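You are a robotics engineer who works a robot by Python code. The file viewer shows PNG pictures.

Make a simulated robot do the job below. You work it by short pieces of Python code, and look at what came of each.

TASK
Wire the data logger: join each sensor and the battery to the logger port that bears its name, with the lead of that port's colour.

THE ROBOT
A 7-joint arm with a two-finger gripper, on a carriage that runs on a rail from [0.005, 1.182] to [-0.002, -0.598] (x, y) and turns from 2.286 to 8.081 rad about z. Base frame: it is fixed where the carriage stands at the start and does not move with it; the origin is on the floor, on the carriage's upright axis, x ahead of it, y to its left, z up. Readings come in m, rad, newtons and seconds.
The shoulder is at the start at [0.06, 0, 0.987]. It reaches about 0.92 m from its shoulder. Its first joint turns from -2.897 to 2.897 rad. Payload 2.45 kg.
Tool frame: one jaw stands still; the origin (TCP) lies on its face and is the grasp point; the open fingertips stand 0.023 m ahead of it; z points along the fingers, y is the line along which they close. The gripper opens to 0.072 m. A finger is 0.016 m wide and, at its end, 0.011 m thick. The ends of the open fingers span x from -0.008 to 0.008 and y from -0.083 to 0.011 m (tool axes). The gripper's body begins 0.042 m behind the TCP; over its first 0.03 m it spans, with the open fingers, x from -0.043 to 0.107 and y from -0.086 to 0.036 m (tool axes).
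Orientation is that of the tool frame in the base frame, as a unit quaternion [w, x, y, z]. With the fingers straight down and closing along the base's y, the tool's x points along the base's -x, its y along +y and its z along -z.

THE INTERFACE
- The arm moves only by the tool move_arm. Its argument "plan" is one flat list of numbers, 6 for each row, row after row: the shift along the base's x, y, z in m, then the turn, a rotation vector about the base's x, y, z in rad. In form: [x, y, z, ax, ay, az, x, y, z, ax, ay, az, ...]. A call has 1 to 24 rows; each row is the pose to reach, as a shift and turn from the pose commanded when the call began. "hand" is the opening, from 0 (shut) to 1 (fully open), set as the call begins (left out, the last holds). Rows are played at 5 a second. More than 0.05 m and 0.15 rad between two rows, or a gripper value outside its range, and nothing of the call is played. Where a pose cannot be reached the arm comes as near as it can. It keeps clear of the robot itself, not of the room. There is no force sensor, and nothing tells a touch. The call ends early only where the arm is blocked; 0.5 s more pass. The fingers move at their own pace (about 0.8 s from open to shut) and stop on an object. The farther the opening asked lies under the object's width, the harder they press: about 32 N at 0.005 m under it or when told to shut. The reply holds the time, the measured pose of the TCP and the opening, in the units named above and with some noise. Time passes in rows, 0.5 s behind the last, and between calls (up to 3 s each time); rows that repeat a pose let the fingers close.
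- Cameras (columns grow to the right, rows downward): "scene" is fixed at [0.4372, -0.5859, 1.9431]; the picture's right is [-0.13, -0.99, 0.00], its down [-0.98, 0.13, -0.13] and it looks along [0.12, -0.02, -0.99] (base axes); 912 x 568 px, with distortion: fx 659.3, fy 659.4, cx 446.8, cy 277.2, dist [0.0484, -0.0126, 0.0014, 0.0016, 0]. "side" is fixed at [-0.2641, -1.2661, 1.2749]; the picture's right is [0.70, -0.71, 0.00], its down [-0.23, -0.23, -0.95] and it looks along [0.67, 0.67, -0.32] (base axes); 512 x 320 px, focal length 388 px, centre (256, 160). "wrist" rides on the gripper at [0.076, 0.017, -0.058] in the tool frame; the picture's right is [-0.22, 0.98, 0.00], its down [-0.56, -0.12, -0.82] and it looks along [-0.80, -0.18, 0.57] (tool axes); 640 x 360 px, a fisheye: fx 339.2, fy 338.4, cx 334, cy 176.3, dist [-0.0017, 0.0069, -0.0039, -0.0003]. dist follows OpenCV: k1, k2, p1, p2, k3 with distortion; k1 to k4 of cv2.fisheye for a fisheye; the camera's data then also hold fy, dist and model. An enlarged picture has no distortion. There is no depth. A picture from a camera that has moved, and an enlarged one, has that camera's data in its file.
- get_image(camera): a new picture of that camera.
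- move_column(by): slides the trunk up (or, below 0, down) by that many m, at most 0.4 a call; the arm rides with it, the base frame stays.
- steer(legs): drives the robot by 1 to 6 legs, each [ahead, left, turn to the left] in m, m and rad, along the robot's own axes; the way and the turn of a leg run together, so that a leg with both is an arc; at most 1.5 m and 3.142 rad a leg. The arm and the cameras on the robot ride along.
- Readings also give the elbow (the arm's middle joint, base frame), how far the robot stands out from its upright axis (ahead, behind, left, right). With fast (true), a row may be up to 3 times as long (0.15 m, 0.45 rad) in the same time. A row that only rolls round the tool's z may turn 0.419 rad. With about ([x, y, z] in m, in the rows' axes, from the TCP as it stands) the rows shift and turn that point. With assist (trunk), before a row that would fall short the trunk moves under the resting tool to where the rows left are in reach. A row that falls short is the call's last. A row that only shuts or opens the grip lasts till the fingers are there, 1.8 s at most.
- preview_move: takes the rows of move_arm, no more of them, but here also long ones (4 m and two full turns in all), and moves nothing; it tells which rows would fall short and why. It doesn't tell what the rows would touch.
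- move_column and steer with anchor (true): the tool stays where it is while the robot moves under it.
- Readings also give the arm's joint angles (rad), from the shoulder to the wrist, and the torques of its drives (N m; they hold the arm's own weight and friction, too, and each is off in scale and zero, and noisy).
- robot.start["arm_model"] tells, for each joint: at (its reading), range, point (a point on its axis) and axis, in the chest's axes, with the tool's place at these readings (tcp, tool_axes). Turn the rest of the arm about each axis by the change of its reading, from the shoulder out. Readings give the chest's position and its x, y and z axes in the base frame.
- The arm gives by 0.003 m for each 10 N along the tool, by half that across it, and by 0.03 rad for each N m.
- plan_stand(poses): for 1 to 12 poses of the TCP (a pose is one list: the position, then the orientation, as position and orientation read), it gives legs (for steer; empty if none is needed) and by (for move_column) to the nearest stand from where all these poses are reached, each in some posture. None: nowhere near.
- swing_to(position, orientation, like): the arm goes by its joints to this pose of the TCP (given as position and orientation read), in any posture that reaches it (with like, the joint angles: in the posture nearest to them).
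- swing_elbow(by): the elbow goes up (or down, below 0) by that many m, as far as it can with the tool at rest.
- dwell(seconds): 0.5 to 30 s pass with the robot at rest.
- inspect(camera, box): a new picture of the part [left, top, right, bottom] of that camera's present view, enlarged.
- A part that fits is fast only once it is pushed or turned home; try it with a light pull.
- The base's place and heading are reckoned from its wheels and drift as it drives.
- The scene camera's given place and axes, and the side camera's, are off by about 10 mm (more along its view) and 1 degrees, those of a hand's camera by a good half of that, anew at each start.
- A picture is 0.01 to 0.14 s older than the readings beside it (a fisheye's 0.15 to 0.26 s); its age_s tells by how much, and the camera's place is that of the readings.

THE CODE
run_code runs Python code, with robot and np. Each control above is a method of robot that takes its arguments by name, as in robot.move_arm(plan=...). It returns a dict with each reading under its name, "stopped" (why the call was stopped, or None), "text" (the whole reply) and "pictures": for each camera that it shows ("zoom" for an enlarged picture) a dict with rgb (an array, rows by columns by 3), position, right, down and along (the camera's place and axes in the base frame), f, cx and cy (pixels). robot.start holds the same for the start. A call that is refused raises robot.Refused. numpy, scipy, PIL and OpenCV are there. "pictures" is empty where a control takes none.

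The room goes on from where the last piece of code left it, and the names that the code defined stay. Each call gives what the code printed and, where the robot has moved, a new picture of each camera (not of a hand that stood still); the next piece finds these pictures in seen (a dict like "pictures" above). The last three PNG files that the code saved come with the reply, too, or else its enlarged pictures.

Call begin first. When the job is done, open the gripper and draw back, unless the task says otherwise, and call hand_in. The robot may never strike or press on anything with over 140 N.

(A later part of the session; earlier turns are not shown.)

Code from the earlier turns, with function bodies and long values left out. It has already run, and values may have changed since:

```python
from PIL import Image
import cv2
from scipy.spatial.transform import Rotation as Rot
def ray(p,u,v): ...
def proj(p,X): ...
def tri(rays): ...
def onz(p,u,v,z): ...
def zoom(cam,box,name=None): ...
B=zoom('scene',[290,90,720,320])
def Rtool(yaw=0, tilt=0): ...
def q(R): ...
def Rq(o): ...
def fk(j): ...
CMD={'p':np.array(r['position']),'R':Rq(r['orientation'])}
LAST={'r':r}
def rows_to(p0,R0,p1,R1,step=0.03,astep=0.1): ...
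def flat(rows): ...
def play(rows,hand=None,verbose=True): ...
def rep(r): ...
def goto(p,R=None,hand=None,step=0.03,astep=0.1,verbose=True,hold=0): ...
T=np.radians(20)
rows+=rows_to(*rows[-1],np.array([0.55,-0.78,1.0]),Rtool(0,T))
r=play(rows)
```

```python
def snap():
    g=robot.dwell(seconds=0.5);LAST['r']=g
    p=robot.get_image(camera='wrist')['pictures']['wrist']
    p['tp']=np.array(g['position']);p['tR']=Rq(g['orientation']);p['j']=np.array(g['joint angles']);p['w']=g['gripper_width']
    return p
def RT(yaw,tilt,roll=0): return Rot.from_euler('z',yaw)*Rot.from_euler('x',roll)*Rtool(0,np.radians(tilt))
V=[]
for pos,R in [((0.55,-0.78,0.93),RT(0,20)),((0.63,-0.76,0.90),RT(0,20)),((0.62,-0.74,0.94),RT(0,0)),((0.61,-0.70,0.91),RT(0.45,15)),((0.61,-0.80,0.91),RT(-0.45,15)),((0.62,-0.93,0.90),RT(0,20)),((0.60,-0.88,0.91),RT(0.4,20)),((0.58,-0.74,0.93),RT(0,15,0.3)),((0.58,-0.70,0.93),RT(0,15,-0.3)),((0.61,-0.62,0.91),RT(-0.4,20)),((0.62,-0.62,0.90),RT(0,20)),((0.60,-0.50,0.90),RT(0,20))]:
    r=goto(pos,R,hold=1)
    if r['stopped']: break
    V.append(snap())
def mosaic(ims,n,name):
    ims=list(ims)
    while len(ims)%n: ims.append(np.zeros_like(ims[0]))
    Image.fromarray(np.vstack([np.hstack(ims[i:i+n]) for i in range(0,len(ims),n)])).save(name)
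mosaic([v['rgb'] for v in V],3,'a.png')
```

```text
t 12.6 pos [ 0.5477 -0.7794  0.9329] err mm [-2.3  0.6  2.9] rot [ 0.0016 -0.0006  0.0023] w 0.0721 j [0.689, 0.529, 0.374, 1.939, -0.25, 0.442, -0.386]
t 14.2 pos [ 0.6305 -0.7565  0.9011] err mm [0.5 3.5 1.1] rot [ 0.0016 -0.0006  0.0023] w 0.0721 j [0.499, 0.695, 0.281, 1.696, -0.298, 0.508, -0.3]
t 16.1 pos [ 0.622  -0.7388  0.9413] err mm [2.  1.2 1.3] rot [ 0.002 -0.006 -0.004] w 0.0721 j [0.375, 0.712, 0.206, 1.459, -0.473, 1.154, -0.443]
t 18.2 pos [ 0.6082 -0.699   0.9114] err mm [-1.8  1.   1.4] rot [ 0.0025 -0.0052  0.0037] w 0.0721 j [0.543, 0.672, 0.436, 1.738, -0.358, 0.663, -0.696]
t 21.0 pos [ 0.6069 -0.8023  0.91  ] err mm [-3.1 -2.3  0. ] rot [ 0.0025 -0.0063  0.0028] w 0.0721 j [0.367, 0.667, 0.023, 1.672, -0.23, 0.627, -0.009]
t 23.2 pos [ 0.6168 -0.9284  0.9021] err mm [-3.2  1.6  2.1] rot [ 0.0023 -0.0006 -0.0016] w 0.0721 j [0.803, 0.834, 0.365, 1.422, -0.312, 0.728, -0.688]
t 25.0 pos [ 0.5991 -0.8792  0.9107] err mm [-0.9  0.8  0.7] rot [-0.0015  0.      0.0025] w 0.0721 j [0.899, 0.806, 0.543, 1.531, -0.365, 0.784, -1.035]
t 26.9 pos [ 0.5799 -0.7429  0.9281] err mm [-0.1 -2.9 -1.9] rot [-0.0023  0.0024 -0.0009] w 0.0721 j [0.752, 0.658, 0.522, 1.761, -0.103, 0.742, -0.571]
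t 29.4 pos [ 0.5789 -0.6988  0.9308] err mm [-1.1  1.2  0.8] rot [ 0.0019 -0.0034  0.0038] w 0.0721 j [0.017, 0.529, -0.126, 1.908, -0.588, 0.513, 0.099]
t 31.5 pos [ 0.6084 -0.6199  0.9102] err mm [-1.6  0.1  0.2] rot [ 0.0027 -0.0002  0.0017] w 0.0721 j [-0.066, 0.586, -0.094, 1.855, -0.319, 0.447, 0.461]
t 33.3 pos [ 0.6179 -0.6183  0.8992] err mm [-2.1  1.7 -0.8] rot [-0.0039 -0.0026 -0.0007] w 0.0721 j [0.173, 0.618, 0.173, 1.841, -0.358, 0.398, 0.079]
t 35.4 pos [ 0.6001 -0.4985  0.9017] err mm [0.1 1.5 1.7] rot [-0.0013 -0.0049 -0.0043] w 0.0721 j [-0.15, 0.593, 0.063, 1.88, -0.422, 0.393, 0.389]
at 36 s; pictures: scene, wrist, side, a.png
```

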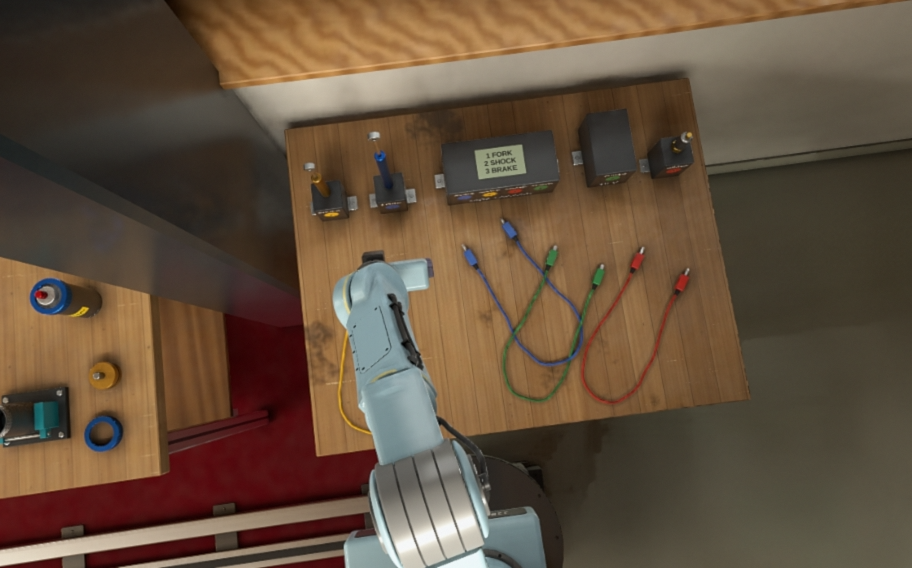

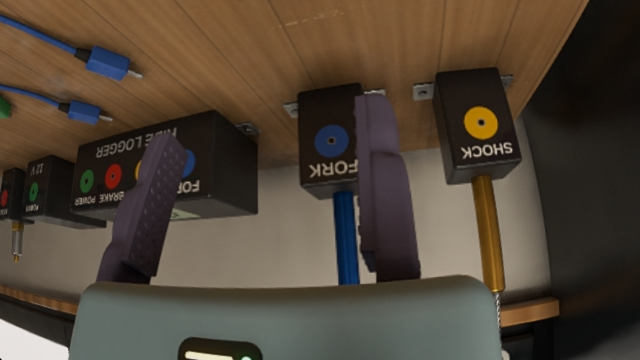

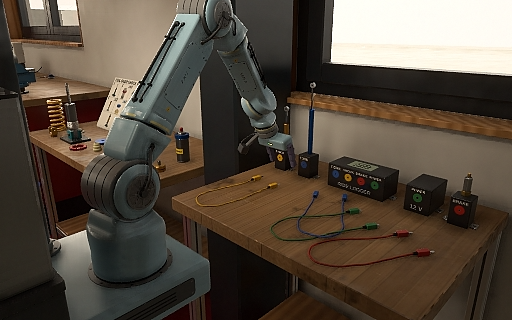

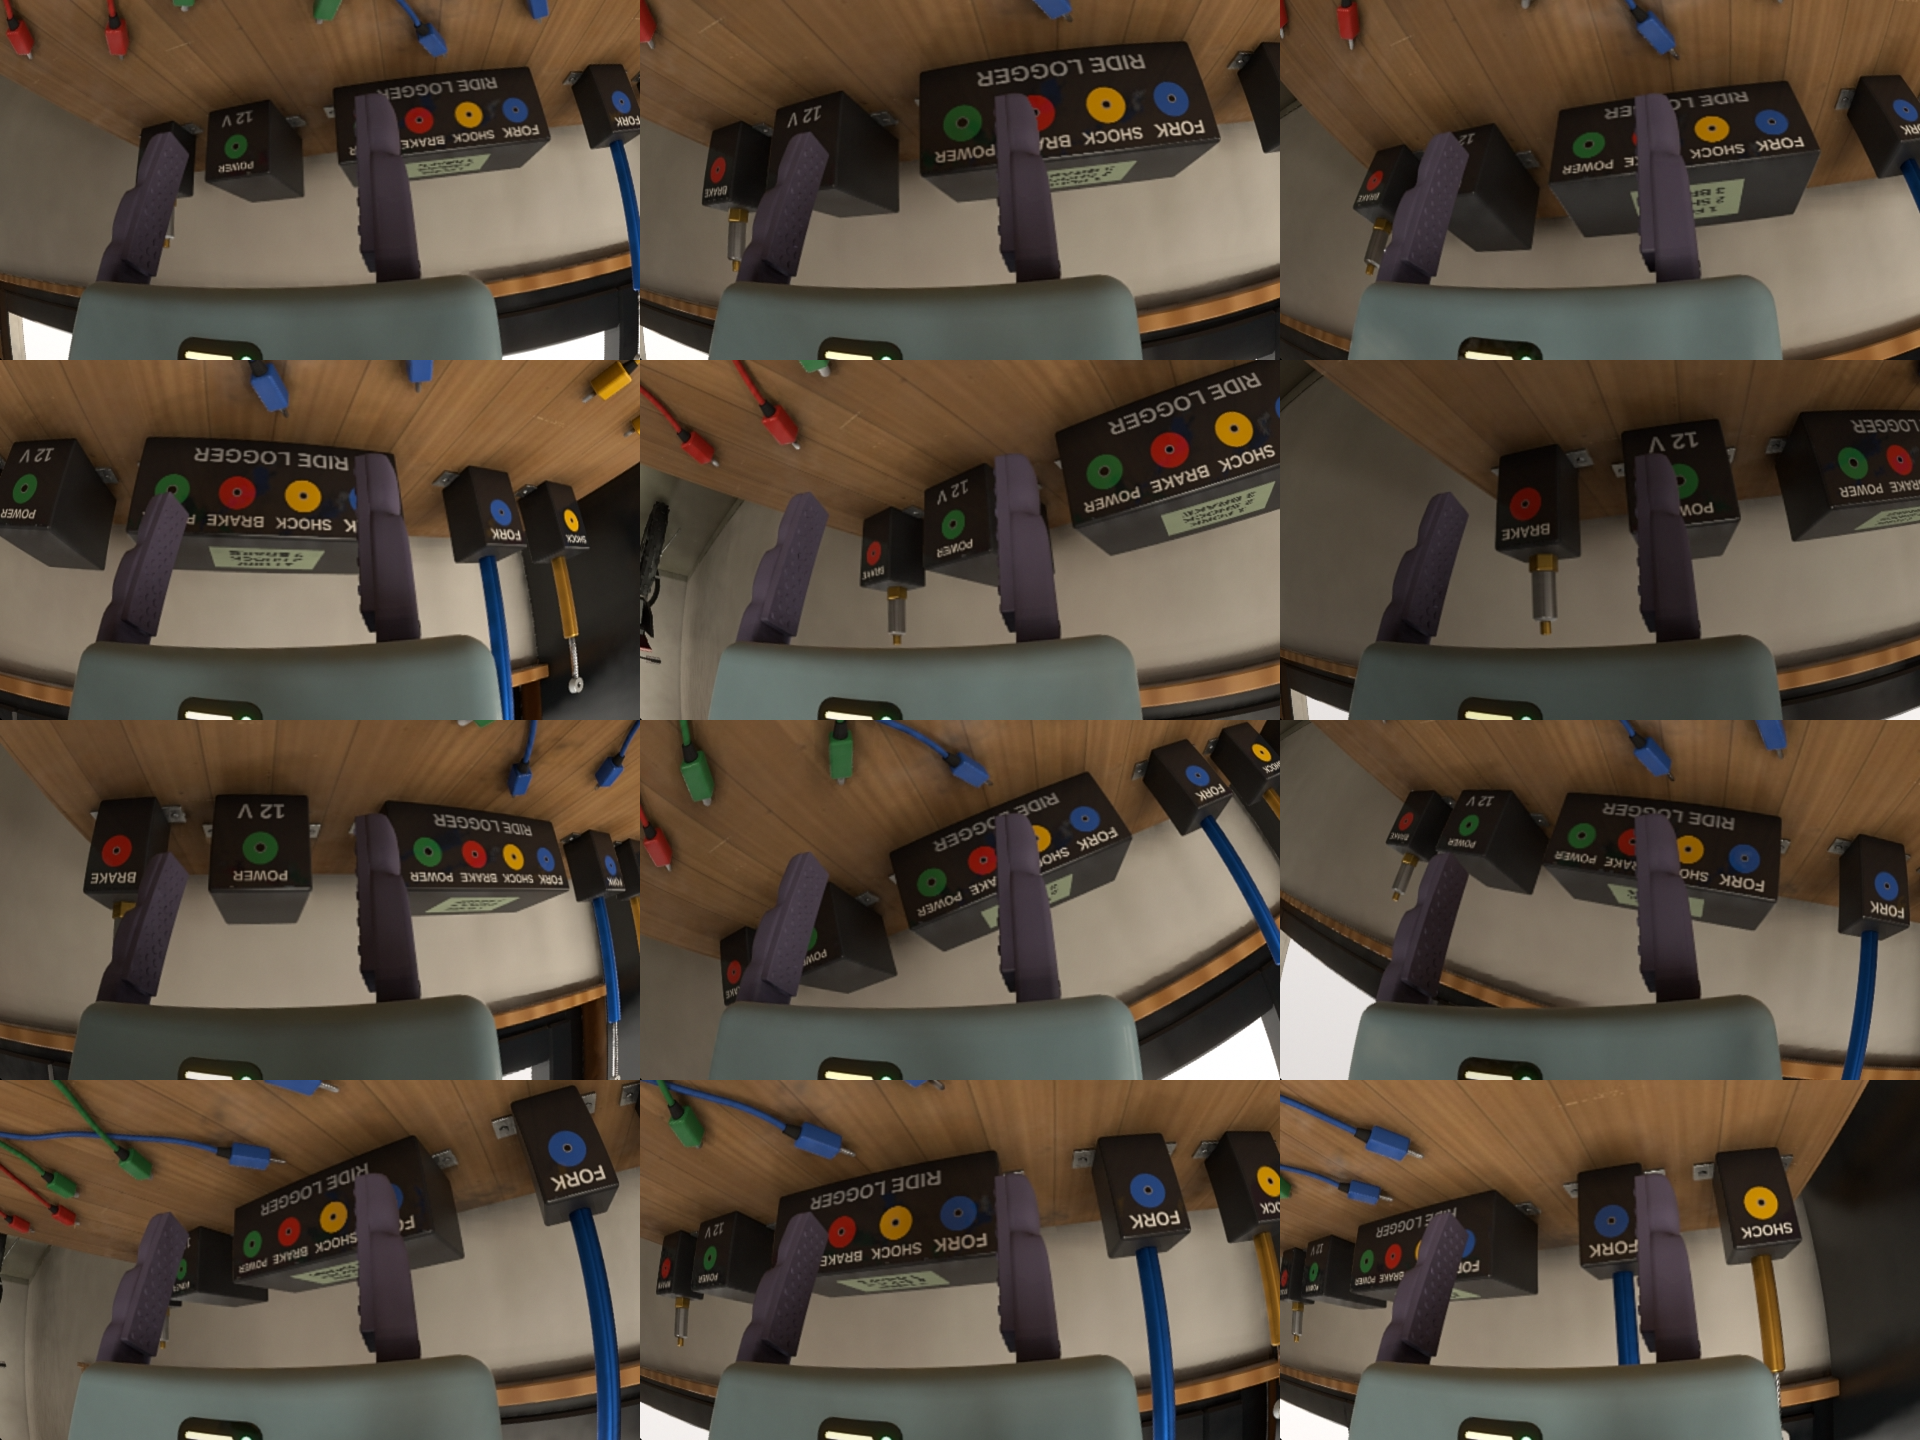

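```python
from scipy.optimize import least_squares
from scipy import ndimage as ndi
SK={'shock':([0.7053,-0.4231,0.8502],'y'),'fork':([0.706,-0.527,0.8498],'b'),'Lfork':([0.7062,-0.6506,0.851],'b'),'Lshock':([0.7065,-0.6939,0.8504],'y'),'Lbrake':([0.7065,-0.7381,0.8506],'r'),'Lpower':([0.7065,-0.7822,0.8501],'g'),'power':([0.7074,-0.9055,0.849],'g'),'brake':([0.7068,-1.0097,0.8504],'r')}
def chroma(im,c):
    im=im.astype(float);r,g,b=im[...,0],im[...,1],im[...,2]
    return {'y':g-b,'b':b-r,'r':r-np.maximum(g,b),'g':g-np.maximum(r,b)}[c]
def warp(p,C,a,b,half,res):
    n=int(2*half/res)+1;t=(np.arange(n)-(n-1)/2)*res
    X=np.array(C)+t[None,:,None]*np.array(a)+t[:,None,None]*np.array(b)
    uv=proj(p,X.reshape(-1,3)).reshape(n,n,2).astype(np.float32)
    return cv2.remap(p['rgb'],uv[...,0],uv[...,1],cv2.INTER_CUBIC),t
def ring(p,C,c,half=0.03,res=0.0002,full=True):
    im,t=warp(p,C,[0,-1,0],[0,0,-1],half,res)
    ch=cv2.GaussianBlur(chroma(im,c),(0,0),1)
    hi=np.percentile(ch,95);lo=np.percentile(ch,30)
    if hi-lo<15: return None
    m=ch>(hi+lo)/2
    lab,n=ndi.label(m);best=None
    for k in range(1,n+1):
        mk=ndi.binary_fill_holes(lab==k)
        if mk.sum()*res*res<2e-4: continue
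        cs=max(cv2.findContours(mk.astype(np.uint8),cv2.RETR_EXTERNAL,cv2.CHAIN_APPROX_NONE)[0],key=len)[:,0]
        P=t[cs]
        f=least_squares(lambda x:np.linalg.norm(P-x[:2],axis=1)-x[2],[*P.mean(0),0.013])
        rms=np.sqrt(np.mean(f.fun**2))
        if rms<0.0005 and 0.011<f.x[2]<0.016 and (best is None or rms<best[2]):
            X=np.array(C)+np.array([0,-f.x[0],-f.x[1]])
            best=(proj(p,X)[0],f.x[2],rms,X)
    return best
OBS=[]
for i,p in enumerate(V):
    for n,(C,c) in SK.items():
        uv=proj(p,C)[0]
        if not(10<uv[0]<630 and 10<uv[1]<270): continue
        b=ring(p,C,c)
        if b is not None: OBS.append((i,n,b[0]));print(i,n,b[0],'%.4f %.5f'%(b[1],b[2]),b[3])
# nominal mount
for p in V[:4]:
    Rc=np.stack([p['right'],p['down'],p['along']],1)
    print(p['tR'].inv().apply(p['position']-p['tp']),(p['tR'].inv()*Rot.from_matrix(Rc)).as_rotvec())
```

```text
0 Lfork [514.9008 109.5072] 0.0112 0.00008 [ 0.7062 -0.6568  0.8528]
0 Lshock [468.3268 114.0922] 0.0111 0.00008 [ 0.7065 -0.6976  0.8523]
0 Lbrake [418.7564 119.7113] 0.0112 0.00008 [ 0.7065 -0.7385  0.852 ]
0 power [235.2882 146.0126] 0.0113 0.00010 [ 0.7074 -0.8959  0.85  ]
3 shock [571.0414 160.0204] 0.0112 0.00013 [ 0.7053 -0.4407  0.8532]
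3 fork [500.783  151.9358] 0.0111 0.00007 [ 0.706  -0.5366  0.8518]
3 Lshock [302.8259 135.4665] 0.0112 0.00010 [ 0.7065 -0.6922  0.8497]
3 Lbrake [236.7964 131.8923] 0.0112 0.00009 [ 0.7065 -0.7331  0.8492]
5 Lpower [572.7866 102.2694] 0.0110 0.00011 [ 0.7065 -0.7922  0.8518]
6 Lfork [545.5398 138.8625] 0.0113 0.00010 [ 0.7062 -0.664   0.8524]
6 Lshock [513.1596 136.404 ] 0.0112 0.00007 [ 0.7065 -0.7045  0.8518]
6 Lbrake [474.1352 133.7189] 0.0112 0.00008 [ 0.7065 -0.7453  0.8513]
6 Lpower [427.402  131.1235] 0.0113 0.00010 [ 0.7065 -0.7863  0.8507]
6 power [259.9655 127.1755] 0.0113 0.00007 [ 0.7074 -0.9017  0.8489]
6 brake [116.1111 130.1052] 0.0112 0.00009 [ 0.7068 -1.      0.8479]
7 fork [557.2707  55.1165] 0.0111 0.00011 [ 0.706  -0.5413  0.8579]
7 Lfork [444.4304  98.3307] 0.0111 0.00008 [ 0.7062 -0.6548  0.8565]
7 Lpower [291.265  161.8009] 0.0112 0.00016 [ 0.7065 -0.7765  0.8551]
7 brake [ 93.4482 251.5606] 0.0112 0.00017 [ 0.7068 -0.9904  0.8523]
8 fork [606.2914 165.5166] 0.0112 0.00007 [ 0.706 -0.536  0.853]
8 Lfork [463.7672 138.0771] 0.0113 0.00018 [ 0.7062 -0.6504  0.8521]
8 Lpower [301.1801 115.0977] 0.0111 0.00008 [ 0.7065 -0.7723  0.8506]
8 power [188.3234 104.6636] 0.0113 0.00012 [ 0.7074 -0.888   0.8492]
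10 Lfork [318.6192 132.3948] 0.0112 0.00047 [ 0.7062 -0.6441  0.8522]
11 fork [331.0708 140.3271] 0.0111 0.00009 [ 0.706  -0.5206  0.8516]
[ 0.0757  0.0159 -0.055 ] [-0.6823 -0.8517  1.6346]
[ 0.0755  0.0154 -0.0581] [-0.6821 -0.8519  1.6336]
[ 0.0753  0.0161 -0.058 ] [-0.6806 -0.8503  1.6343]
[ 0.0767  0.0162 -0.0573] [-0.68   -0.8507  1.6352]
at 36 s; pictures: none, as the robot has not moved
```

```python
for p in V:
    Rc=np.stack([p['right'],p['down'],p['along']],1)
    t,R,_=fk(p['j'])
    print(p['tR'].inv().apply(p['position']-p['tp'])*1e3,(p['tR'].inv()*Rot.from_matrix(Rc)).as_rotvec(),'tp-fk',(p['tp']-t-[-0.0035,-0.5948,0.9875])*1e3,'cam-fk',R.T@(p['position']-t-[-0.0035,-0.5948,0.9875])*1e3)
OBS=[]
for i,p in enumerate(V):
    for n,(C,c) in SK.items():
        C=np.array(C)+[0.018,0.006,-0.003]
        uv=proj(p,C)[0]
        if not(10<uv[0]<630 and 10<uv[1]<270): continue
        b=ring(p,C,c)
        if b is not None and b[2]<0.00025: OBS.append((i,n,b[0]))
print(len(OBS))
names=list(SK)
def campose(p,mode,m):
    if mode=='cam':
        Rc=Rot.from_matrix(np.stack([p['right'],p['down'],p['along']],1));t=p['position']+Rc.apply(m[:3]);R=Rc*Rot.from_rotvec(m[3:])
    else:
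        t=p['tp']+p['tR'].apply(np.array([0.076,0.017,-0.058])+m[:3]);R=p['tR']*Rot.from_rotvec([-0.681,-0.851,1.634])*Rot.from_rotvec(m[3:])
    M=R.as_matrix();o=dict(p);o.update(position=t,right=M[:,0],down=M[:,1],along=M[:,2]);return o
for mode in ['cam','tool']:
    def res(x):
        cp=[campose(p,mode,x[:6]) for p in V]
        return np.concatenate([proj(cp[i],x[6+3*names.index(n):9+3*names.index(n)])[0]-uv for i,n,uv in OBS])
    f=least_squares(res,np.r_[np.zeros(6),np.concatenate([SK[n][0] for n in names])],x_scale=0.001)
    print(mode,'rms',np.sqrt(np.mean(f.fun**2)),f.x[:6]);print(f.x[6:].reshape(-1,3))
    e=f.fun.reshape(-1,2)
    for i in range(len(V)): print(i,np.round(e[[k for k,o in enumerate(OBS) if o[0]==i]].ravel(),1))
```

```text
[ 75.6883  15.8503 -55.0369] [-0.6823 -0.8517  1.6346] tp-fk [0.2446 0.2535 1.9966] cam-fk [ 74.7853  16.072  -56.8231]
[ 75.541   15.3571 -58.0708] [-0.6821 -0.8519  1.6336] tp-fk [ 0.249   1.1243 -0.9204] cam-fk [ 75.5657  16.457  -57.1974]
[ 75.318   16.1138 -58.0203] [-0.6806 -0.8503  1.6343] tp-fk [ 0.4385 -0.3372 -0.291 ] cam-fk [ 74.8936  15.94   -57.6649]
[ 76.6569  16.219  -57.3137] [-0.68   -0.8507  1.6352] tp-fk [ 0.3067  2.0709 -0.343 ] cam-fk [ 75.7132  17.6255 -56.6304]
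[ 75.6399  18.0446 -58.2786] [-0.6866 -0.8508  1.633 ] tp-fk [-0.8132 -1.4197  0.1493] cam-fk [ 75.6208  16.7141 -58.4891]
[ 76.108   16.5467 -57.0857] [-0.6842 -0.8514  1.6346] tp-fk [ 0.5333 -0.9019 -0.6132] cam-fk [ 75.7994  15.7995 -56.3036]
[ 76.3713  16.9523 -57.0324] [-0.6822 -0.8535  1.6363] tp-fk [1.3647 0.4441 0.1542] cam-fk [ 74.9704  16.6251 -56.7542]
[ 75.6658  18.5637 -57.9243] [-0.6837 -0.8502  1.635 ] tp-fk [ 0.1228 -1.3838 -0.7984] cam-fk [ 75.684   17.0297 -57.4816]
[ 76.1714  17.6502 -57.6515] [-0.6816 -0.851   1.6346] tp-fk [ 0.9887 -0.8187  0.5501] cam-fk [ 75.1248  16.9988 -57.6072]
[ 75.1845  17.9015 -58.3966] [-0.6801 -0.8531  1.6353] tp-fk [ 0.1398 -0.3543 -1.3801] cam-fk [ 75.4445  17.3798 -57.0326]
[ 74.3224  16.0434 -58.8272] [-0.6818 -0.8549  1.6364] tp-fk [-0.2513  0.774  -1.7169] cam-fk [ 75.124   16.6717 -57.3823]
[ 76.075   15.8714 -58.3055] [-0.6808 -0.8505  1.6349] tp-fk [ 0.9342  1.3176 -0.4436] cam-fk [ 75.4711  17.0856 -57.4519]
55
cam rms 0.5105384534898525 [-0.0078  0.0015 -0.0056  0.0072 -0.0041 -0.0078]
[[ 0.7179 -0.4268  0.8448]
 [ 0.718  -0.5319  0.8448]
 [ 0.7184 -0.6559  0.8442]
 [ 0.717  -0.7005  0.8447]
 [ 0.7168 -0.7443  0.8446]
 [ 0.7169 -0.7884  0.8446]
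 [ 0.7153 -0.9119  0.8449]
 [ 0.715  -1.0167  0.8446]]
0 [0.7 0.7 0.6 0.5 0.6 0.7 0.5 0.5 0.2 0.7]
1 [-0.1  0.8 -0.   0.8 -0.1  0.7 -0.3  0.1]
2 [ 0.9 -0.3  0.5 -0.8  0.8 -0.5  0.1 -0.3]
3 [ 0.2  0.7 -0.1  1.  -0.6  0.8 -0.6  0.7 -0.8  0.3]
4 [-1.  -0.7 -0.7 -0.9 -0.1 -0.8  0.6 -0.8  0.8 -0.7]
5 [0.2 0.5 0.2 0.8 0.5 0.7]
6 [ 0.2 -0.2 -0.4 -0.1  0.1 -0.   0.1 -0.1 -0.2  0.2 -0.1  0.2 -0.5  0.2]
7 [-0.5 -0.3 -0.6  0.1 -0.8  0.1 -0.9  0.1 -0.5  0. ]
8 [-0.5 -0.9 -0.  -1.1 -0.2 -0.6 -0.3 -0.6  0.  -0.5]
9 [-0.5  0.  -0.1 -0.1 -0.2 -0.2  0.2 -0. ]
10 [ 0.6 -0.6  0.4 -0.5  0.5 -0.5  0.2 -0.2]
11 [-0.  -0.1  0.3  0.4  0.1  0.2  0.3  0.2]
tool rms 0.8112032150526697 [ 0.0074 -0.004  -0.004   0.0119 -0.0044 -0.0095]
[[ 0.7155 -0.4229  0.8423]
 [ 0.7157 -0.5281  0.8419]
 [ 0.7141 -0.6532  0.8428]
 [ 0.7152 -0.6967  0.8419]
 [ 0.7152 -0.7411  0.8419]
 [ 0.7148 -0.7854  0.842 ]
 [ 0.7136 -0.9099  0.8428]
 [ 0.7129 -1.0145  0.8427]]
0 [-1.  -0.8 -0.9 -0.6 -0.7 -1.  -0.9 -1.  -0.6 -0.5]
1 [-1.4  1.6 -1.5  1.2 -2.2  1.3 -1.3  1. ]
2 [-0.4 -1.   0.1 -0.8  0.4 -0.7  0.2 -0.3]
3 [-0.2  0.4 -0.3 -0.   0.7 -0.7  0.6 -0.8  0.2 -1.2]
4 [ 0.9 -1.   0.9 -0.6  1.  -0.3  0.9  0.7  1.   0.8]
5 [-0.5  0.3 -0.6  0.5 -0.4  0.5]
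6 [-0.3  0.6  0.5  0.9 -0.2  0.4 -0.3  0.3 -0.2  0.2 -0.2 -0.   0.3 -0.8]
7 [ 0.4  0.2  0.5 -0.1  0.9 -0.3  0.8 -1.   0.1 -0.8]
8 [ 1.7 -0.7  1.6 -0.6  1.6 -0.5  0.6 -0.1  0.7 -0.2]
9 [-0.  -0.6  0.2 -0.1 -0.4  0.3 -0.7  0.5]
10 [-0.4  2.2  0.4  1.7  0.2  1.8 -0.6  1.5]
11 [-0.1 -0.4 -0.2 -0.6 -0.2 -0.4 -0.4 -0.4]
at 36 s; pictures: none, as the robot has not moved
```

```python
CH=np.array([-0.0035,-0.5948,0.9875])
M0=np.array([0.0753,0.0167,-0.0572]);MR0=Rot.from_rotvec([-0.6821,-0.8518,1.6348])
def toolpose(p,mode):
    Rc=Rot.from_matrix(np.stack([p['right'],p['down'],p['along']],1))
    Rt=Rc*MR0.inv();a=(p['position']-Rt.apply([0.0758,0.0168,-0.0576]),Rt)
    t,R,_=fk(p['j']);b=(t+CH,Rot.from_matrix(R))
    c=(p['tp'],p['tR'])
    w={'cam':[1,0,0],'fk':[0,1,0],'tool':[0,0,1],'avg':[.4,.4,.2],'cf':[.5,.5,0]}[mode]
    return sum(wi*x[0] for wi,x in zip(w,(a,b,c))),Rot.concatenate([a[1],b[1],c[1]]).mean(weights=np.array(w,float))
def setcam(p,tp,tR,m):
    t=tp+tR.apply(M0+m[:3]);M=(tR*MR0*Rot.from_rotvec(m[3:6])).as_matrix()
    o=dict(p);o.update(position=t,right=M[:,0],down=M[:,1],along=M[:,2]);return o
FIT={}
for mode in ['cam','fk','tool','avg','cf']:
    TP=[toolpose(p,mode) for p in V]
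    def res(x):
        cp=[setcam(p,*tp,x[:6]) for p,tp in zip(V,TP)]
        return np.concatenate([proj(cp[i],x[6+3*names.index(n):9+3*names.index(n)])[0]-uv for i,n,uv in OBS])
    f=least_squares(res,np.r_[np.zeros(6),np.concatenate([SK[n][0] for n in names])],x_scale=0.001);FIT[mode]=f.x
    print(mode,'rms %.2f'%np.sqrt(np.mean(f.fun**2)),M0+f.x[:3],f.x[3:6],f.x[6:].reshape(-1,3)[[0,3,7]].ravel())
Z1=zoom('wrist',[300,70,460,160],'a.png');Z2=zoom('wrist',[90,110,250,200],'b.png')
print({a:b for a,b in Z1.items() if a!='rgb'},Z1['rgb'].shape)
print({a:b for a,b in Z2.items() if a!='rgb'})
print({a:b for a,b in V[-1].items() if a!='rgb'})
```

```text
cam rms 0.51 [ 0.0811  0.01   -0.062 ] [ 0.0072 -0.0041 -0.0078] [ 0.7179 -0.4268  0.8448  0.717  -0.7005  0.8447  0.715  -1.0167  0.8446]
fk rms 0.46 [ 0.0808  0.0115 -0.0596] [ 0.0047 -0.0059 -0.0074] [ 0.7201 -0.4261  0.8431  0.7171 -0.6996  0.8435  0.7153 -1.0152  0.8433]
tool rms 0.81 [ 0.0834  0.013  -0.062 ] [ 0.0128 -0.0041 -0.0106] [ 0.7155 -0.4229  0.8423  0.7152 -0.6967  0.8419  0.7129 -1.0145  0.8427]
avg rms 0.28 [ 0.0814  0.0112 -0.061 ] [ 0.0073 -0.0048 -0.0082] [ 0.7183 -0.4258  0.8436  0.7167 -0.6993  0.8437  0.7147 -1.0156  0.8437]
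cf rms 0.31 [ 0.0809  0.0107 -0.0608] [ 0.0059 -0.005  -0.0076] [ 0.719  -0.4265  0.844   0.7171 -0.7     0.8441  0.7152 -1.0159  0.8439]
{'position': array([ 0.5086, -0.4824,  0.9299]), 'right': array([0.2086, 0.9753, 0.0735]), 'down': array([ 0.2419, -0.1242,  0.9623]), 'along': array([ 0.9477, -0.1829, -0.2617]), 'f': 1259.9, 'cx': 131.0, 'cy': 565.2, 'age_s': 0.19} (640, 640, 3)
{'position': array([ 0.5086, -0.4824,  0.9299]), 'right': array([0.2086, 0.9753, 0.0735]), 'down': array([ 0.2419, -0.1242,  0.9623]), 'along': array([ 0.9477, -0.1829, -0.2617]), 'f': 1005.3, 'cx': 894.5, 'cy': 398.9, 'age_s': 0.19}
{'position': array([ 0.5086, -0.4824,  0.9299]), 'right': array([0.2086, 0.9753, 0.0735]), 'down': array([ 0.2419, -0.1242,  0.9623]), 'along': array([ 0.9477, -0.1829, -0.2617]), 'f': 339.2, 'cx': 334.0, 'cy': 176.3, 'fy': 338.4, 'dist': array([-0.0017,  0.0069, -0.0039, -0.0003]), 'model': 'fisheye', 'age_s': 0.19, 'tp': array([ 0.6001, -0.4987,  0.9016]), 'tR': Rotation.from_matrix(array([[-0.938 ,  0.0043,  0.3466],
                            [ 0.0036,  1.    , -0.0027],
                            [-0.3466, -0.0013, -0.938 ]])), 'j': array([-0.15 ,  0.593,  0.063,  1.88 , -0.422,  0.393,  0.389]), 'w': 0.0721}
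at 36 s; pictures: a.png, b.png
```

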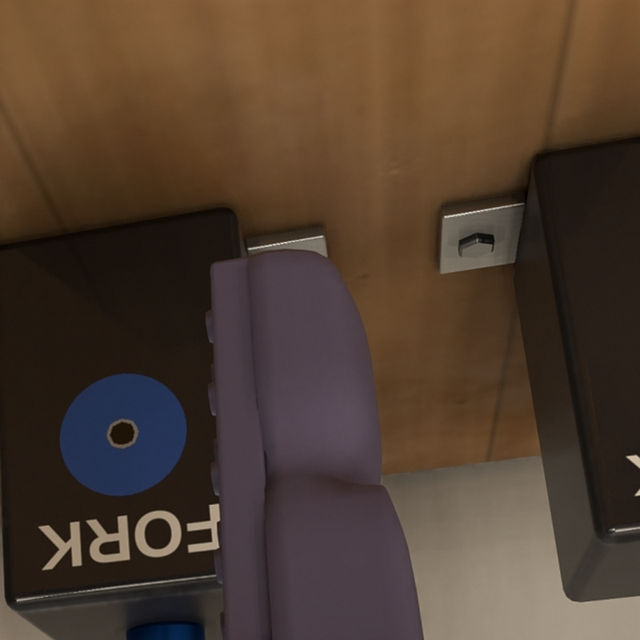

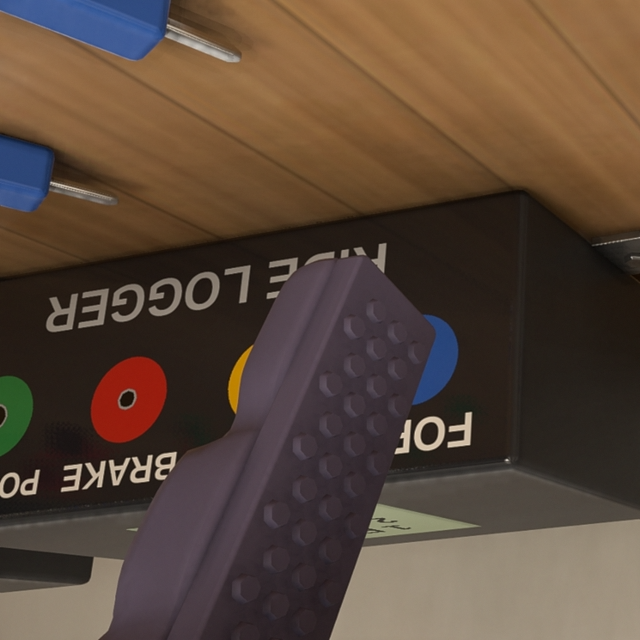

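```python
MM=FIT['avg'][:6].copy()
I=Rot.identity()
for nm,m in [('nom',np.zeros(6)),('fit',MM)]:
    a=setcam(Z1,np.zeros(3),I,m);b=setcam(Z2,np.zeros(3),I,m)
    print(nm,proj(a,[0.008,0,0.023]),proj(b,[[0.008,-0.0721,0.023],[-0.008,-0.0721,0.023]]).ravel())
def onplane(p,u,v,n,c):
    o,d=ray(p,u,v);n=np.array(n,float);return o+d*(c-o@n)/(d@n)
print(onplane(a,211,263,[1,0,0],0.008),onplane(a,222,600,[1,0,0],0.008),onplane(b,369,256,[1,0,0],0.008),onplane(b,436,331,[1,0,0],-0.008))
print(FIT['avg'][6:].reshape(-1,3))
```

```text
nom [[111.3102 246.7272]] [268.912  251.1489 358.5003 335.9283]
fit [[198.499 270.326]] [363.6697 258.8629 439.5602 339.6627]
[0.008  0.0011 0.0237] [ 0.008   0.0009 -0.0115] [ 0.008  -0.0715  0.0234] [-0.008  -0.0731  0.0247]
[[ 0.7183 -0.4258  0.8436]
 [ 0.7178 -0.5309  0.8437]
 [ 0.7173 -0.655   0.8435]
 [ 0.7167 -0.6993  0.8437]
 [ 0.7165 -0.7433  0.8436]
 [ 0.7163 -0.7872  0.8437]
 [ 0.715  -0.9111  0.8439]
 [ 0.7147 -1.0156  0.8437]]
at 36 s; pictures: none, as the robot has not moved
```

```python
SP={n:FIT['avg'][6+3*i:9+3*i].copy() for i,n in enumerate(names)}
def look(n=2):
    """averaged tool pose + calibrated wrist picture"""
    ps=[];Rs=[]
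    for i in range(n):
        p=snap();t,R=toolpose(p,'avg');ps.append(t);Rs.append(R)
    tp=np.mean(ps,0);tR=Rot.concatenate(Rs).mean()
    o=setcam(p,tp,tR,MM);o['tp']=tp;o['tR']=tR;return o
def wzoom(L,box,name=None):
    z=zoom('wrist',box,name);o=setcam(z,L['tp'],L['tR'],MM);o['tp']=L['tp'];o['tR']=L['tR'];return o
def wzoom_at(L,X,half=55,name=None):
    u,v=proj(L,X)[0];u=min(max(u,half),640-half);v=min(max(v,half),360-half)
    return wzoom(L,[u-half,v-half,u+half,v+half],name)
OFF=np.array([0.0105,-0.005,-0.0067])
PL={}
for n,a,b in [('g1',(566,372),(546,431)),('g2',(666,412),(645,466)),('r1',(751,375),(725,432)),('r2',(845,421),(819,479)),('b1',(368,369),(401,423)),('b2',(449,313),(484,363)),('y1',(127,432),(125,494)),('y2',(229,433),(227,495))]:
    A_=onz(B,*a,0.812)+OFF;B_=onz(B,*b,0.812)+OFF;d=A_-B_
    PL[n]=((A_+B_)/2,np.arctan2(d[1],d[0]));print(n,PL[n],np.linalg.norm(d))
c,yw=PL['g1']
goto([0.58,-0.6,0.93],RT(0,20),hand=0.5)
R=RT(yw,10);goto(c+R.apply([0,0.018,0])+[0,0,0.06],R,hold=1)
L1=look();Z1=wzoom_at(L1,c,55,'a.png')
R=RT(yw+0.9,10);goto(c+R.apply([0,0.018,0])+[0,0,0.06],R,hold=1)
L2=look();Z2=wzoom_at(L2,c,55,'b.png')
```

```text
g1 (array([ 0.5975, -0.792 ,  0.8053]), np.float64(-0.47018039743619905)) 0.05145014961688949
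g2 (array([ 0.5567, -0.8674,  0.8053]), np.float64(-0.5220355593240079)) 0.04771419890354168
r1 (array([ 0.5768, -0.9384,  0.8053]), np.float64(-0.5824034580670934)) 0.05208579865732293
r2 (array([ 0.5295, -1.0076,  0.8053]), np.float64(-0.5844090717623327)) 0.052608549770727125
b1 (array([ 0.6199, -0.6544,  0.8053]), np.float64(0.41089463392399467)) 0.05179331758746044
b2 (array([ 0.6588, -0.7272,  0.8053]), np.float64(0.46554534961190097)) 0.05018188713378303
y1 (array([ 0.5926, -0.44  ,  0.8053]), np.float64(-0.14254224642561736)) 0.050395595047224157
y2 (array([ 0.5811, -0.5216,  0.8053]), np.float64(-0.15165542823404948)) 0.05039477947990957
t 37.1 pos [ 0.5795 -0.602   0.9317] err mm [-0.5 -2.   1.7] rot [-0.0027 -0.0049  0.0036] w 0.0358 j [0.173, 0.494, 0.204, 1.969, -0.377, 0.4, 0.129]
t 38.9 pos [ 0.6031 -0.7788  0.8638] err mm [-2.5683 -2.8123 -1.5   ] rot [-0.0009 -0.0064  0.0004] w 0.0358 j [0.372, 0.742, 0.08, 1.681, -0.314, 0.635, 0.11]
t 42.0 pos [ 0.5891 -0.7767  0.8674] err mm [-0.9127 -1.0283  2.1   ] rot [-0.0022 -0.0043 -0.0011] w 0.0358 j [0.658, 0.768, 0.436, 1.705, -0.494, 0.703, -0.717]
at 43 s; pictures: scene, wrist, side, a.png, b.png
```

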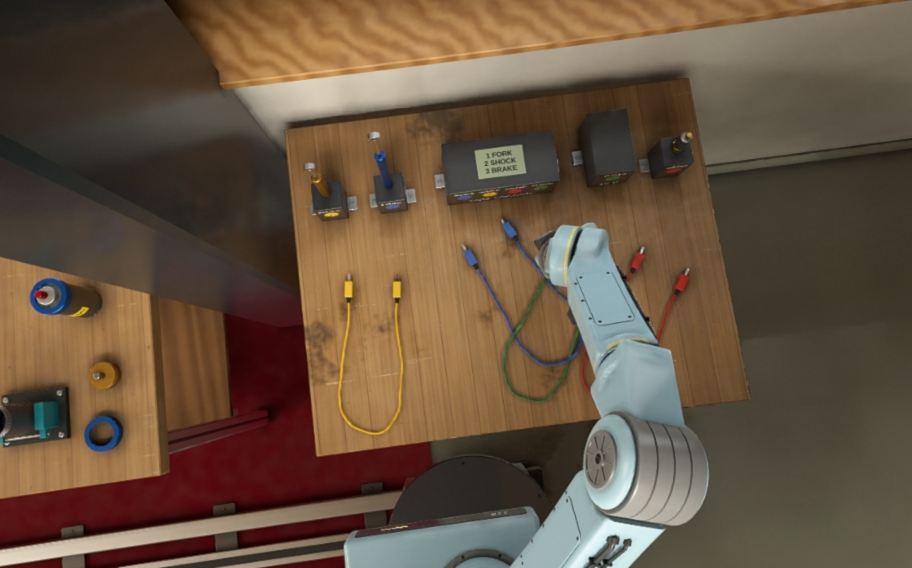

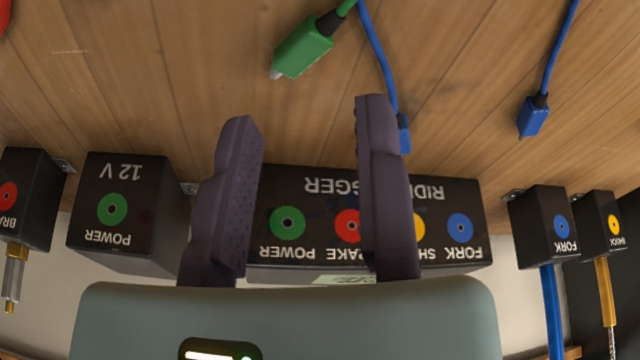

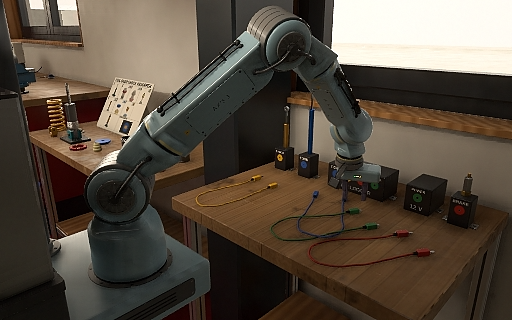

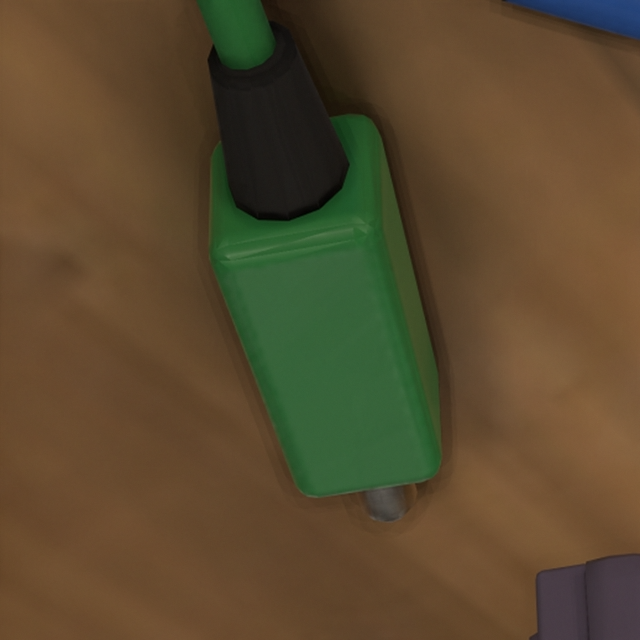

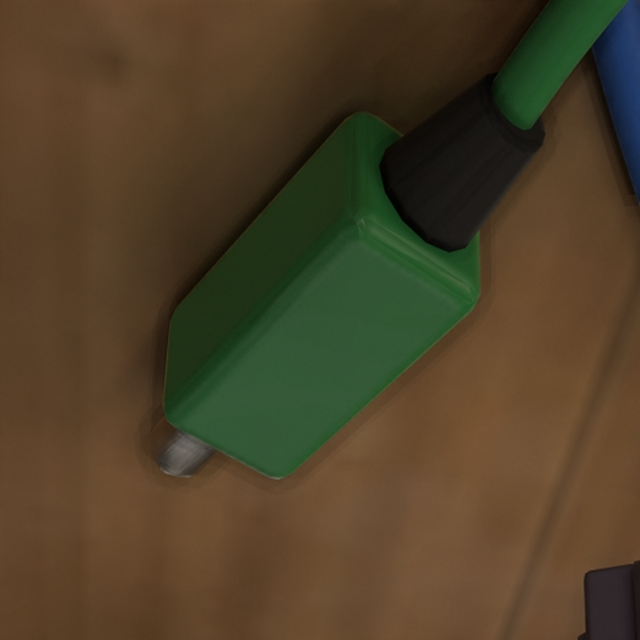

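```python
def cmask(im,c):
    f=cv2.GaussianBlur(im.astype(np.float32),(0,0),1.0);r,g,b=f[...,0],f[...,1],f[...,2]
    if c=='g': m=(g>r*1.08+2)&(g>b*1.1+2)
    if c=='b': m=(b>r*1.45+4)&(b>g*1.1)
    if c=='r': m=(r>g*2.05+4)&(r>b*2.05)
    if c=='y': m=(g>b*2.9+6)&(r>g)
    return ndi.binary_opening(m,iterations=2)
def rays(p,uv):
    d=((uv[:,0]-p['cx'])/p['f'])[:,None]*p['right']+((uv[:,1]-p['cy'])/p['f'])[:,None]*p['down']+p['along']
    return d/np.linalg.norm(d,axis=1)[:,None]
TH=np.linspace(0,2*np.pi,120,endpoint=False)
def sd_box(o,d,c,Rm,half,rad):
    u=np.cross(d,[0.31,0.57,0.76]);u/=np.linalg.norm(u,axis=1)[:,None];v=np.cross(d,u)
    n=np.cos(TH)[None,:,None]*u[:,None]+np.sin(TH)[None,:,None]*v[:,None]
    e=np.cross(d[:,None],Rm.T[None]);e/=np.linalg.norm(e,axis=2)[...,None]+1e-12
    n=np.concatenate([n,e,-e],1)
    h=n@(c-o)+np.abs(n@Rm)@(np.array(half)-rad)
    return (-h).max(1)-rad
def sd_seg(o,d,a,b,ra,rb):
    t=np.linspace(0,1,15);P=a[None]+t[:,None]*(b-a)[None]-o
    D=np.linalg.norm(np.cross(P[None],d[:,None]),axis=2)-(ra+(rb-ra)*t)[None]
    return D.min(1)
def contour(p,c,X):
    m=cmask(p['rgb'],c);lab,n=ndi.label(m)
    u,v=proj(p,X)[0].astype(int);H,W=m.shape
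    sub=lab[max(v-50,0):v+50,max(u-50,0):u+50];k=np.bincount(sub[sub>0]).argmax()
    mk=ndi.binary_fill_holes(lab==k)
    P=max(cv2.findContours(mk.astype(np.uint8),cv2.RETR_EXTERNAL,cv2.CHAIN_APPROX_NONE)[0],key=len)[:,0].astype(float)
    P=P[(P[:,0]>3)&(P[:,0]<W-4)&(P[:,1]>3)&(P[:,1]<H-4)]
    return P[::5]
DIM=np.array([0.030,0.014,0.013]);RAD=0.0015
PIN={'g':(0.0095,0.00275),'b':(0.014,0.00175),'r':(0.014,0.00175),'y':(0.014,0.00175)}
def keep_relief(p,P,c,Rm,margin=0.0012):
    d=rays(p,P);ax=Rm[:,0]
    return sd_seg(p['position'],d,c-ax*(DIM[0]/2+0.002),c-ax*(DIM[0]/2+0.014),0.005,0.0035)>margin
def draw(p,c,Rm,col,P=None,extra=None):
    im=p['rgb'].copy();H,W=im.shape[:2]
    g=np.stack(np.meshgrid(np.arange(0,W,2),np.arange(0,H,2)),-1).astype(float)
    # outline via hull of sphere samples
    sg=np.array([[i,j,k] for i in(-1,1) for j in(-1,1) for k in(-1,1)])*(DIM/2-RAD)
    sp=np.random.RandomState(0).randn(300,3);sp/=np.linalg.norm(sp,axis=1)[:,None]
    X=c+((sg[:,None]+RAD*sp[None]).reshape(-1,3))@Rm.T
    cv2.polylines(im,[cv2.convexHull(np.round(proj(p,X)).astype(np.int32))],True,(255,255,255),1)
    Lp,rp=PIN[col]
    X=c+((np.array([[DIM[0]/2,0,0],[DIM[0]/2+Lp-rp,0,0]])[:,None]+rp*sp[None]).reshape(-1,3))@Rm.T
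    cv2.polylines(im,[cv2.convexHull(np.round(proj(p,X)).astype(np.int32))],True,(0,255,255),1)
    if P is not None:
        for u,v in P.astype(int): cv2.circle(im,(int(u),int(v)),1,(255,0,255),-1)
    return im
c0,yw=PL['g1'];x=np.r_[c0,yw,0,0,DIM,RAD]
Zs=[Z1,Z2];Ps0=[contour(z,'g',c0) for z in Zs]
for it in range(4):
    Rm=Rot.from_euler('ZYX',x[3:6]).as_matrix()
    Ps=[P[keep_relief(z,P,x[:3],Rm)] for z,P in zip(Zs,Ps0)]
    def res(x):
        Rm=Rot.from_euler('ZYX',x[3:6]).as_matrix()
        return np.r_[np.concatenate([sd_box(z['position'],rays(z,P),x[:3],Rm,x[6:9]/2,x[9]) for z,P in zip(Zs,Ps)])*1e3,x[4]*100,x[5]*100]
    f=least_squares(res,x,loss='soft_l1',f_scale=0.15,x_scale=[.001]*3+[.05]*3+[.001]*4);x=f.x
    DIM=x[6:9].copy();RAD=x[9]
    print(x,np.median(np.abs(f.fun)))
Rm=Rot.from_euler('ZYX',x[3:6]).as_matrix()
mosaic([draw(z,x[:3],Rm,'g',P) for z,P in zip(Zs,Ps)],2,'a.png')
```

```text
[ 0.6013 -0.7941  0.8067 -0.5093  0.0021  0.0004  0.0227  0.0118  0.0034 -0.0057] 0.11281397673422629
[ 0.5995 -0.7931  0.8065 -0.5076  0.0139  0.0009  0.0267  0.0124  0.0114  0.0004] 0.056110759330691484
[ 0.5995 -0.7932  0.8065 -0.5081  0.0131  0.0016  0.0265  0.0124  0.0113  0.0002] 0.055066850075652304
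[ 0.5995 -0.7932  0.8065 -0.5081  0.0128  0.0017  0.0264  0.0123  0.0112  0.0002] 0.05211258600728262
at 43 s; pictures: a.png
```

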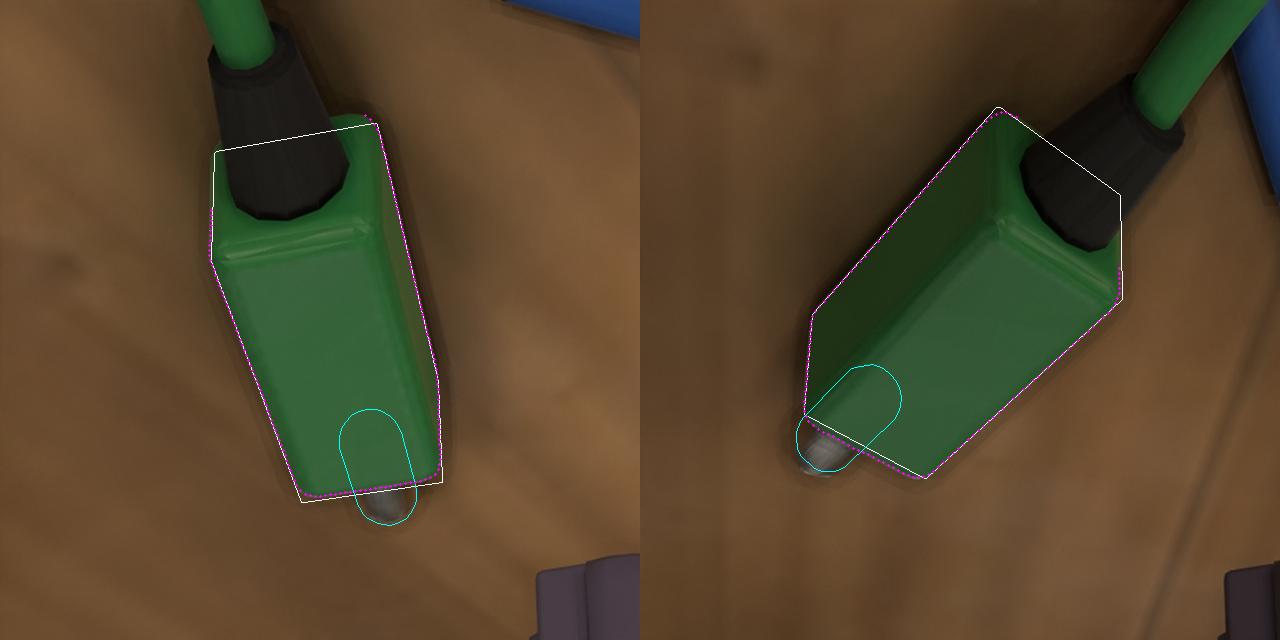

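```python
c=x[:3].copy();yw=x[3]
R=RT(yw+1.5,10);goto(c+R.apply([0,0.018,0])+[0,0,0.05],R,hold=1)
L3=look();Z3=wzoom_at(L3,c,60)
R=RT(yw-0.7,10);goto(c+R.apply([0,0.018,0])+[0,0,0.05],R,hold=1)
L4=look();Z4=wzoom_at(L4,c,60)
Zs=[Z1,Z2,Z3,Z4];Ps0=[contour(z,'g',c) for z in Zs]
x=np.r_[c,yw,0,0,0.028,0.013,0.013,0.0015,np.zeros(12)]
for it in range(3):
    Rm=Rot.from_euler('ZYX',x[3:6]).as_matrix();DIM=x[6:9].copy()
    Ps=[P[keep_relief(z,P,x[:3],Rm,0.0006)] for z,P in zip(Zs,Ps0)]
    def res(x):
        Rm=Rot.from_euler('ZYX',x[3:6]).as_matrix()
        return np.r_[np.concatenate([sd_box(z['position']+x[10+3*i:13+3*i],rays(z,P),x[:3],Rm,x[6:9]/2,x[9]) for i,(z,P) in enumerate(zip(Zs,Ps))])*1e3,x[4]*10,x[5]*10,x[10:]*300]
    f=least_squares(res,x,loss='soft_l1',f_scale=0.1,x_scale=[.001]*3+[.05]*3+[.001]*16);x=f.x
    DIM=x[6:9].copy();RAD=x[9]
    print(x[:6],x[6:]*1e3,np.median(np.abs(f.fun)))
Rm=Rot.from_euler('ZYX',x[3:6]).as_matrix()
mosaic([draw(z,x[:3]-x[10+3*i:13+3*i],Rm,'g',P) for i,(z,P) in enumerate(zip(Zs,Ps))],2,'a.png')
```

```text
t 44.8 pos [ 0.584  -0.7835  0.8572] err mm [-0.4483 -0.191   0.6815] rot [0.0002 0.0015 0.002 ] w 0.0358 j [0.782, 0.853, 0.602, 1.648, -0.63, 0.862, -1.285]
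t 50.7 pos [ 0.6149 -0.7878  0.8573] err mm [-1.4444 -1.0286  0.7815] rot [-0.0005 -0.0029 -0.0027] w 0.0358 j [0.161, 0.81, -0.206, 1.574, -0.183, 0.766, 0.703]
[ 0.5988 -0.7932  0.8068 -0.506   0.0236 -0.0004] [27.7426 12.7152 12.7637  1.9778  0.0264 -0.4797  0.1396  0.1139  0.1454 -0.9306  0.1069 -0.1148 -0.0672 -0.3337  0.3744  0.3809] 0.028475902607296225
[ 0.5988 -0.7932  0.8068 -0.5059  0.0237 -0.001 ] [27.7612 12.7241 12.7704  1.9925  0.0362 -0.481   0.1364  0.0977  0.1478 -0.9103  0.1094 -0.1128 -0.0629 -0.3278  0.3637  0.3732] 0.02800030601444667
[ 0.5988 -0.7932  0.8068 -0.5059  0.0237 -0.001 ] [27.7612 12.7241 12.7704  1.9925  0.0362 -0.481   0.1364  0.0977  0.1478 -0.9103  0.1094 -0.1128 -0.0629 -0.3278  0.3637  0.3732] 0.028000317970776692
at 52 s; pictures: scene, wrist, side, a.png
```

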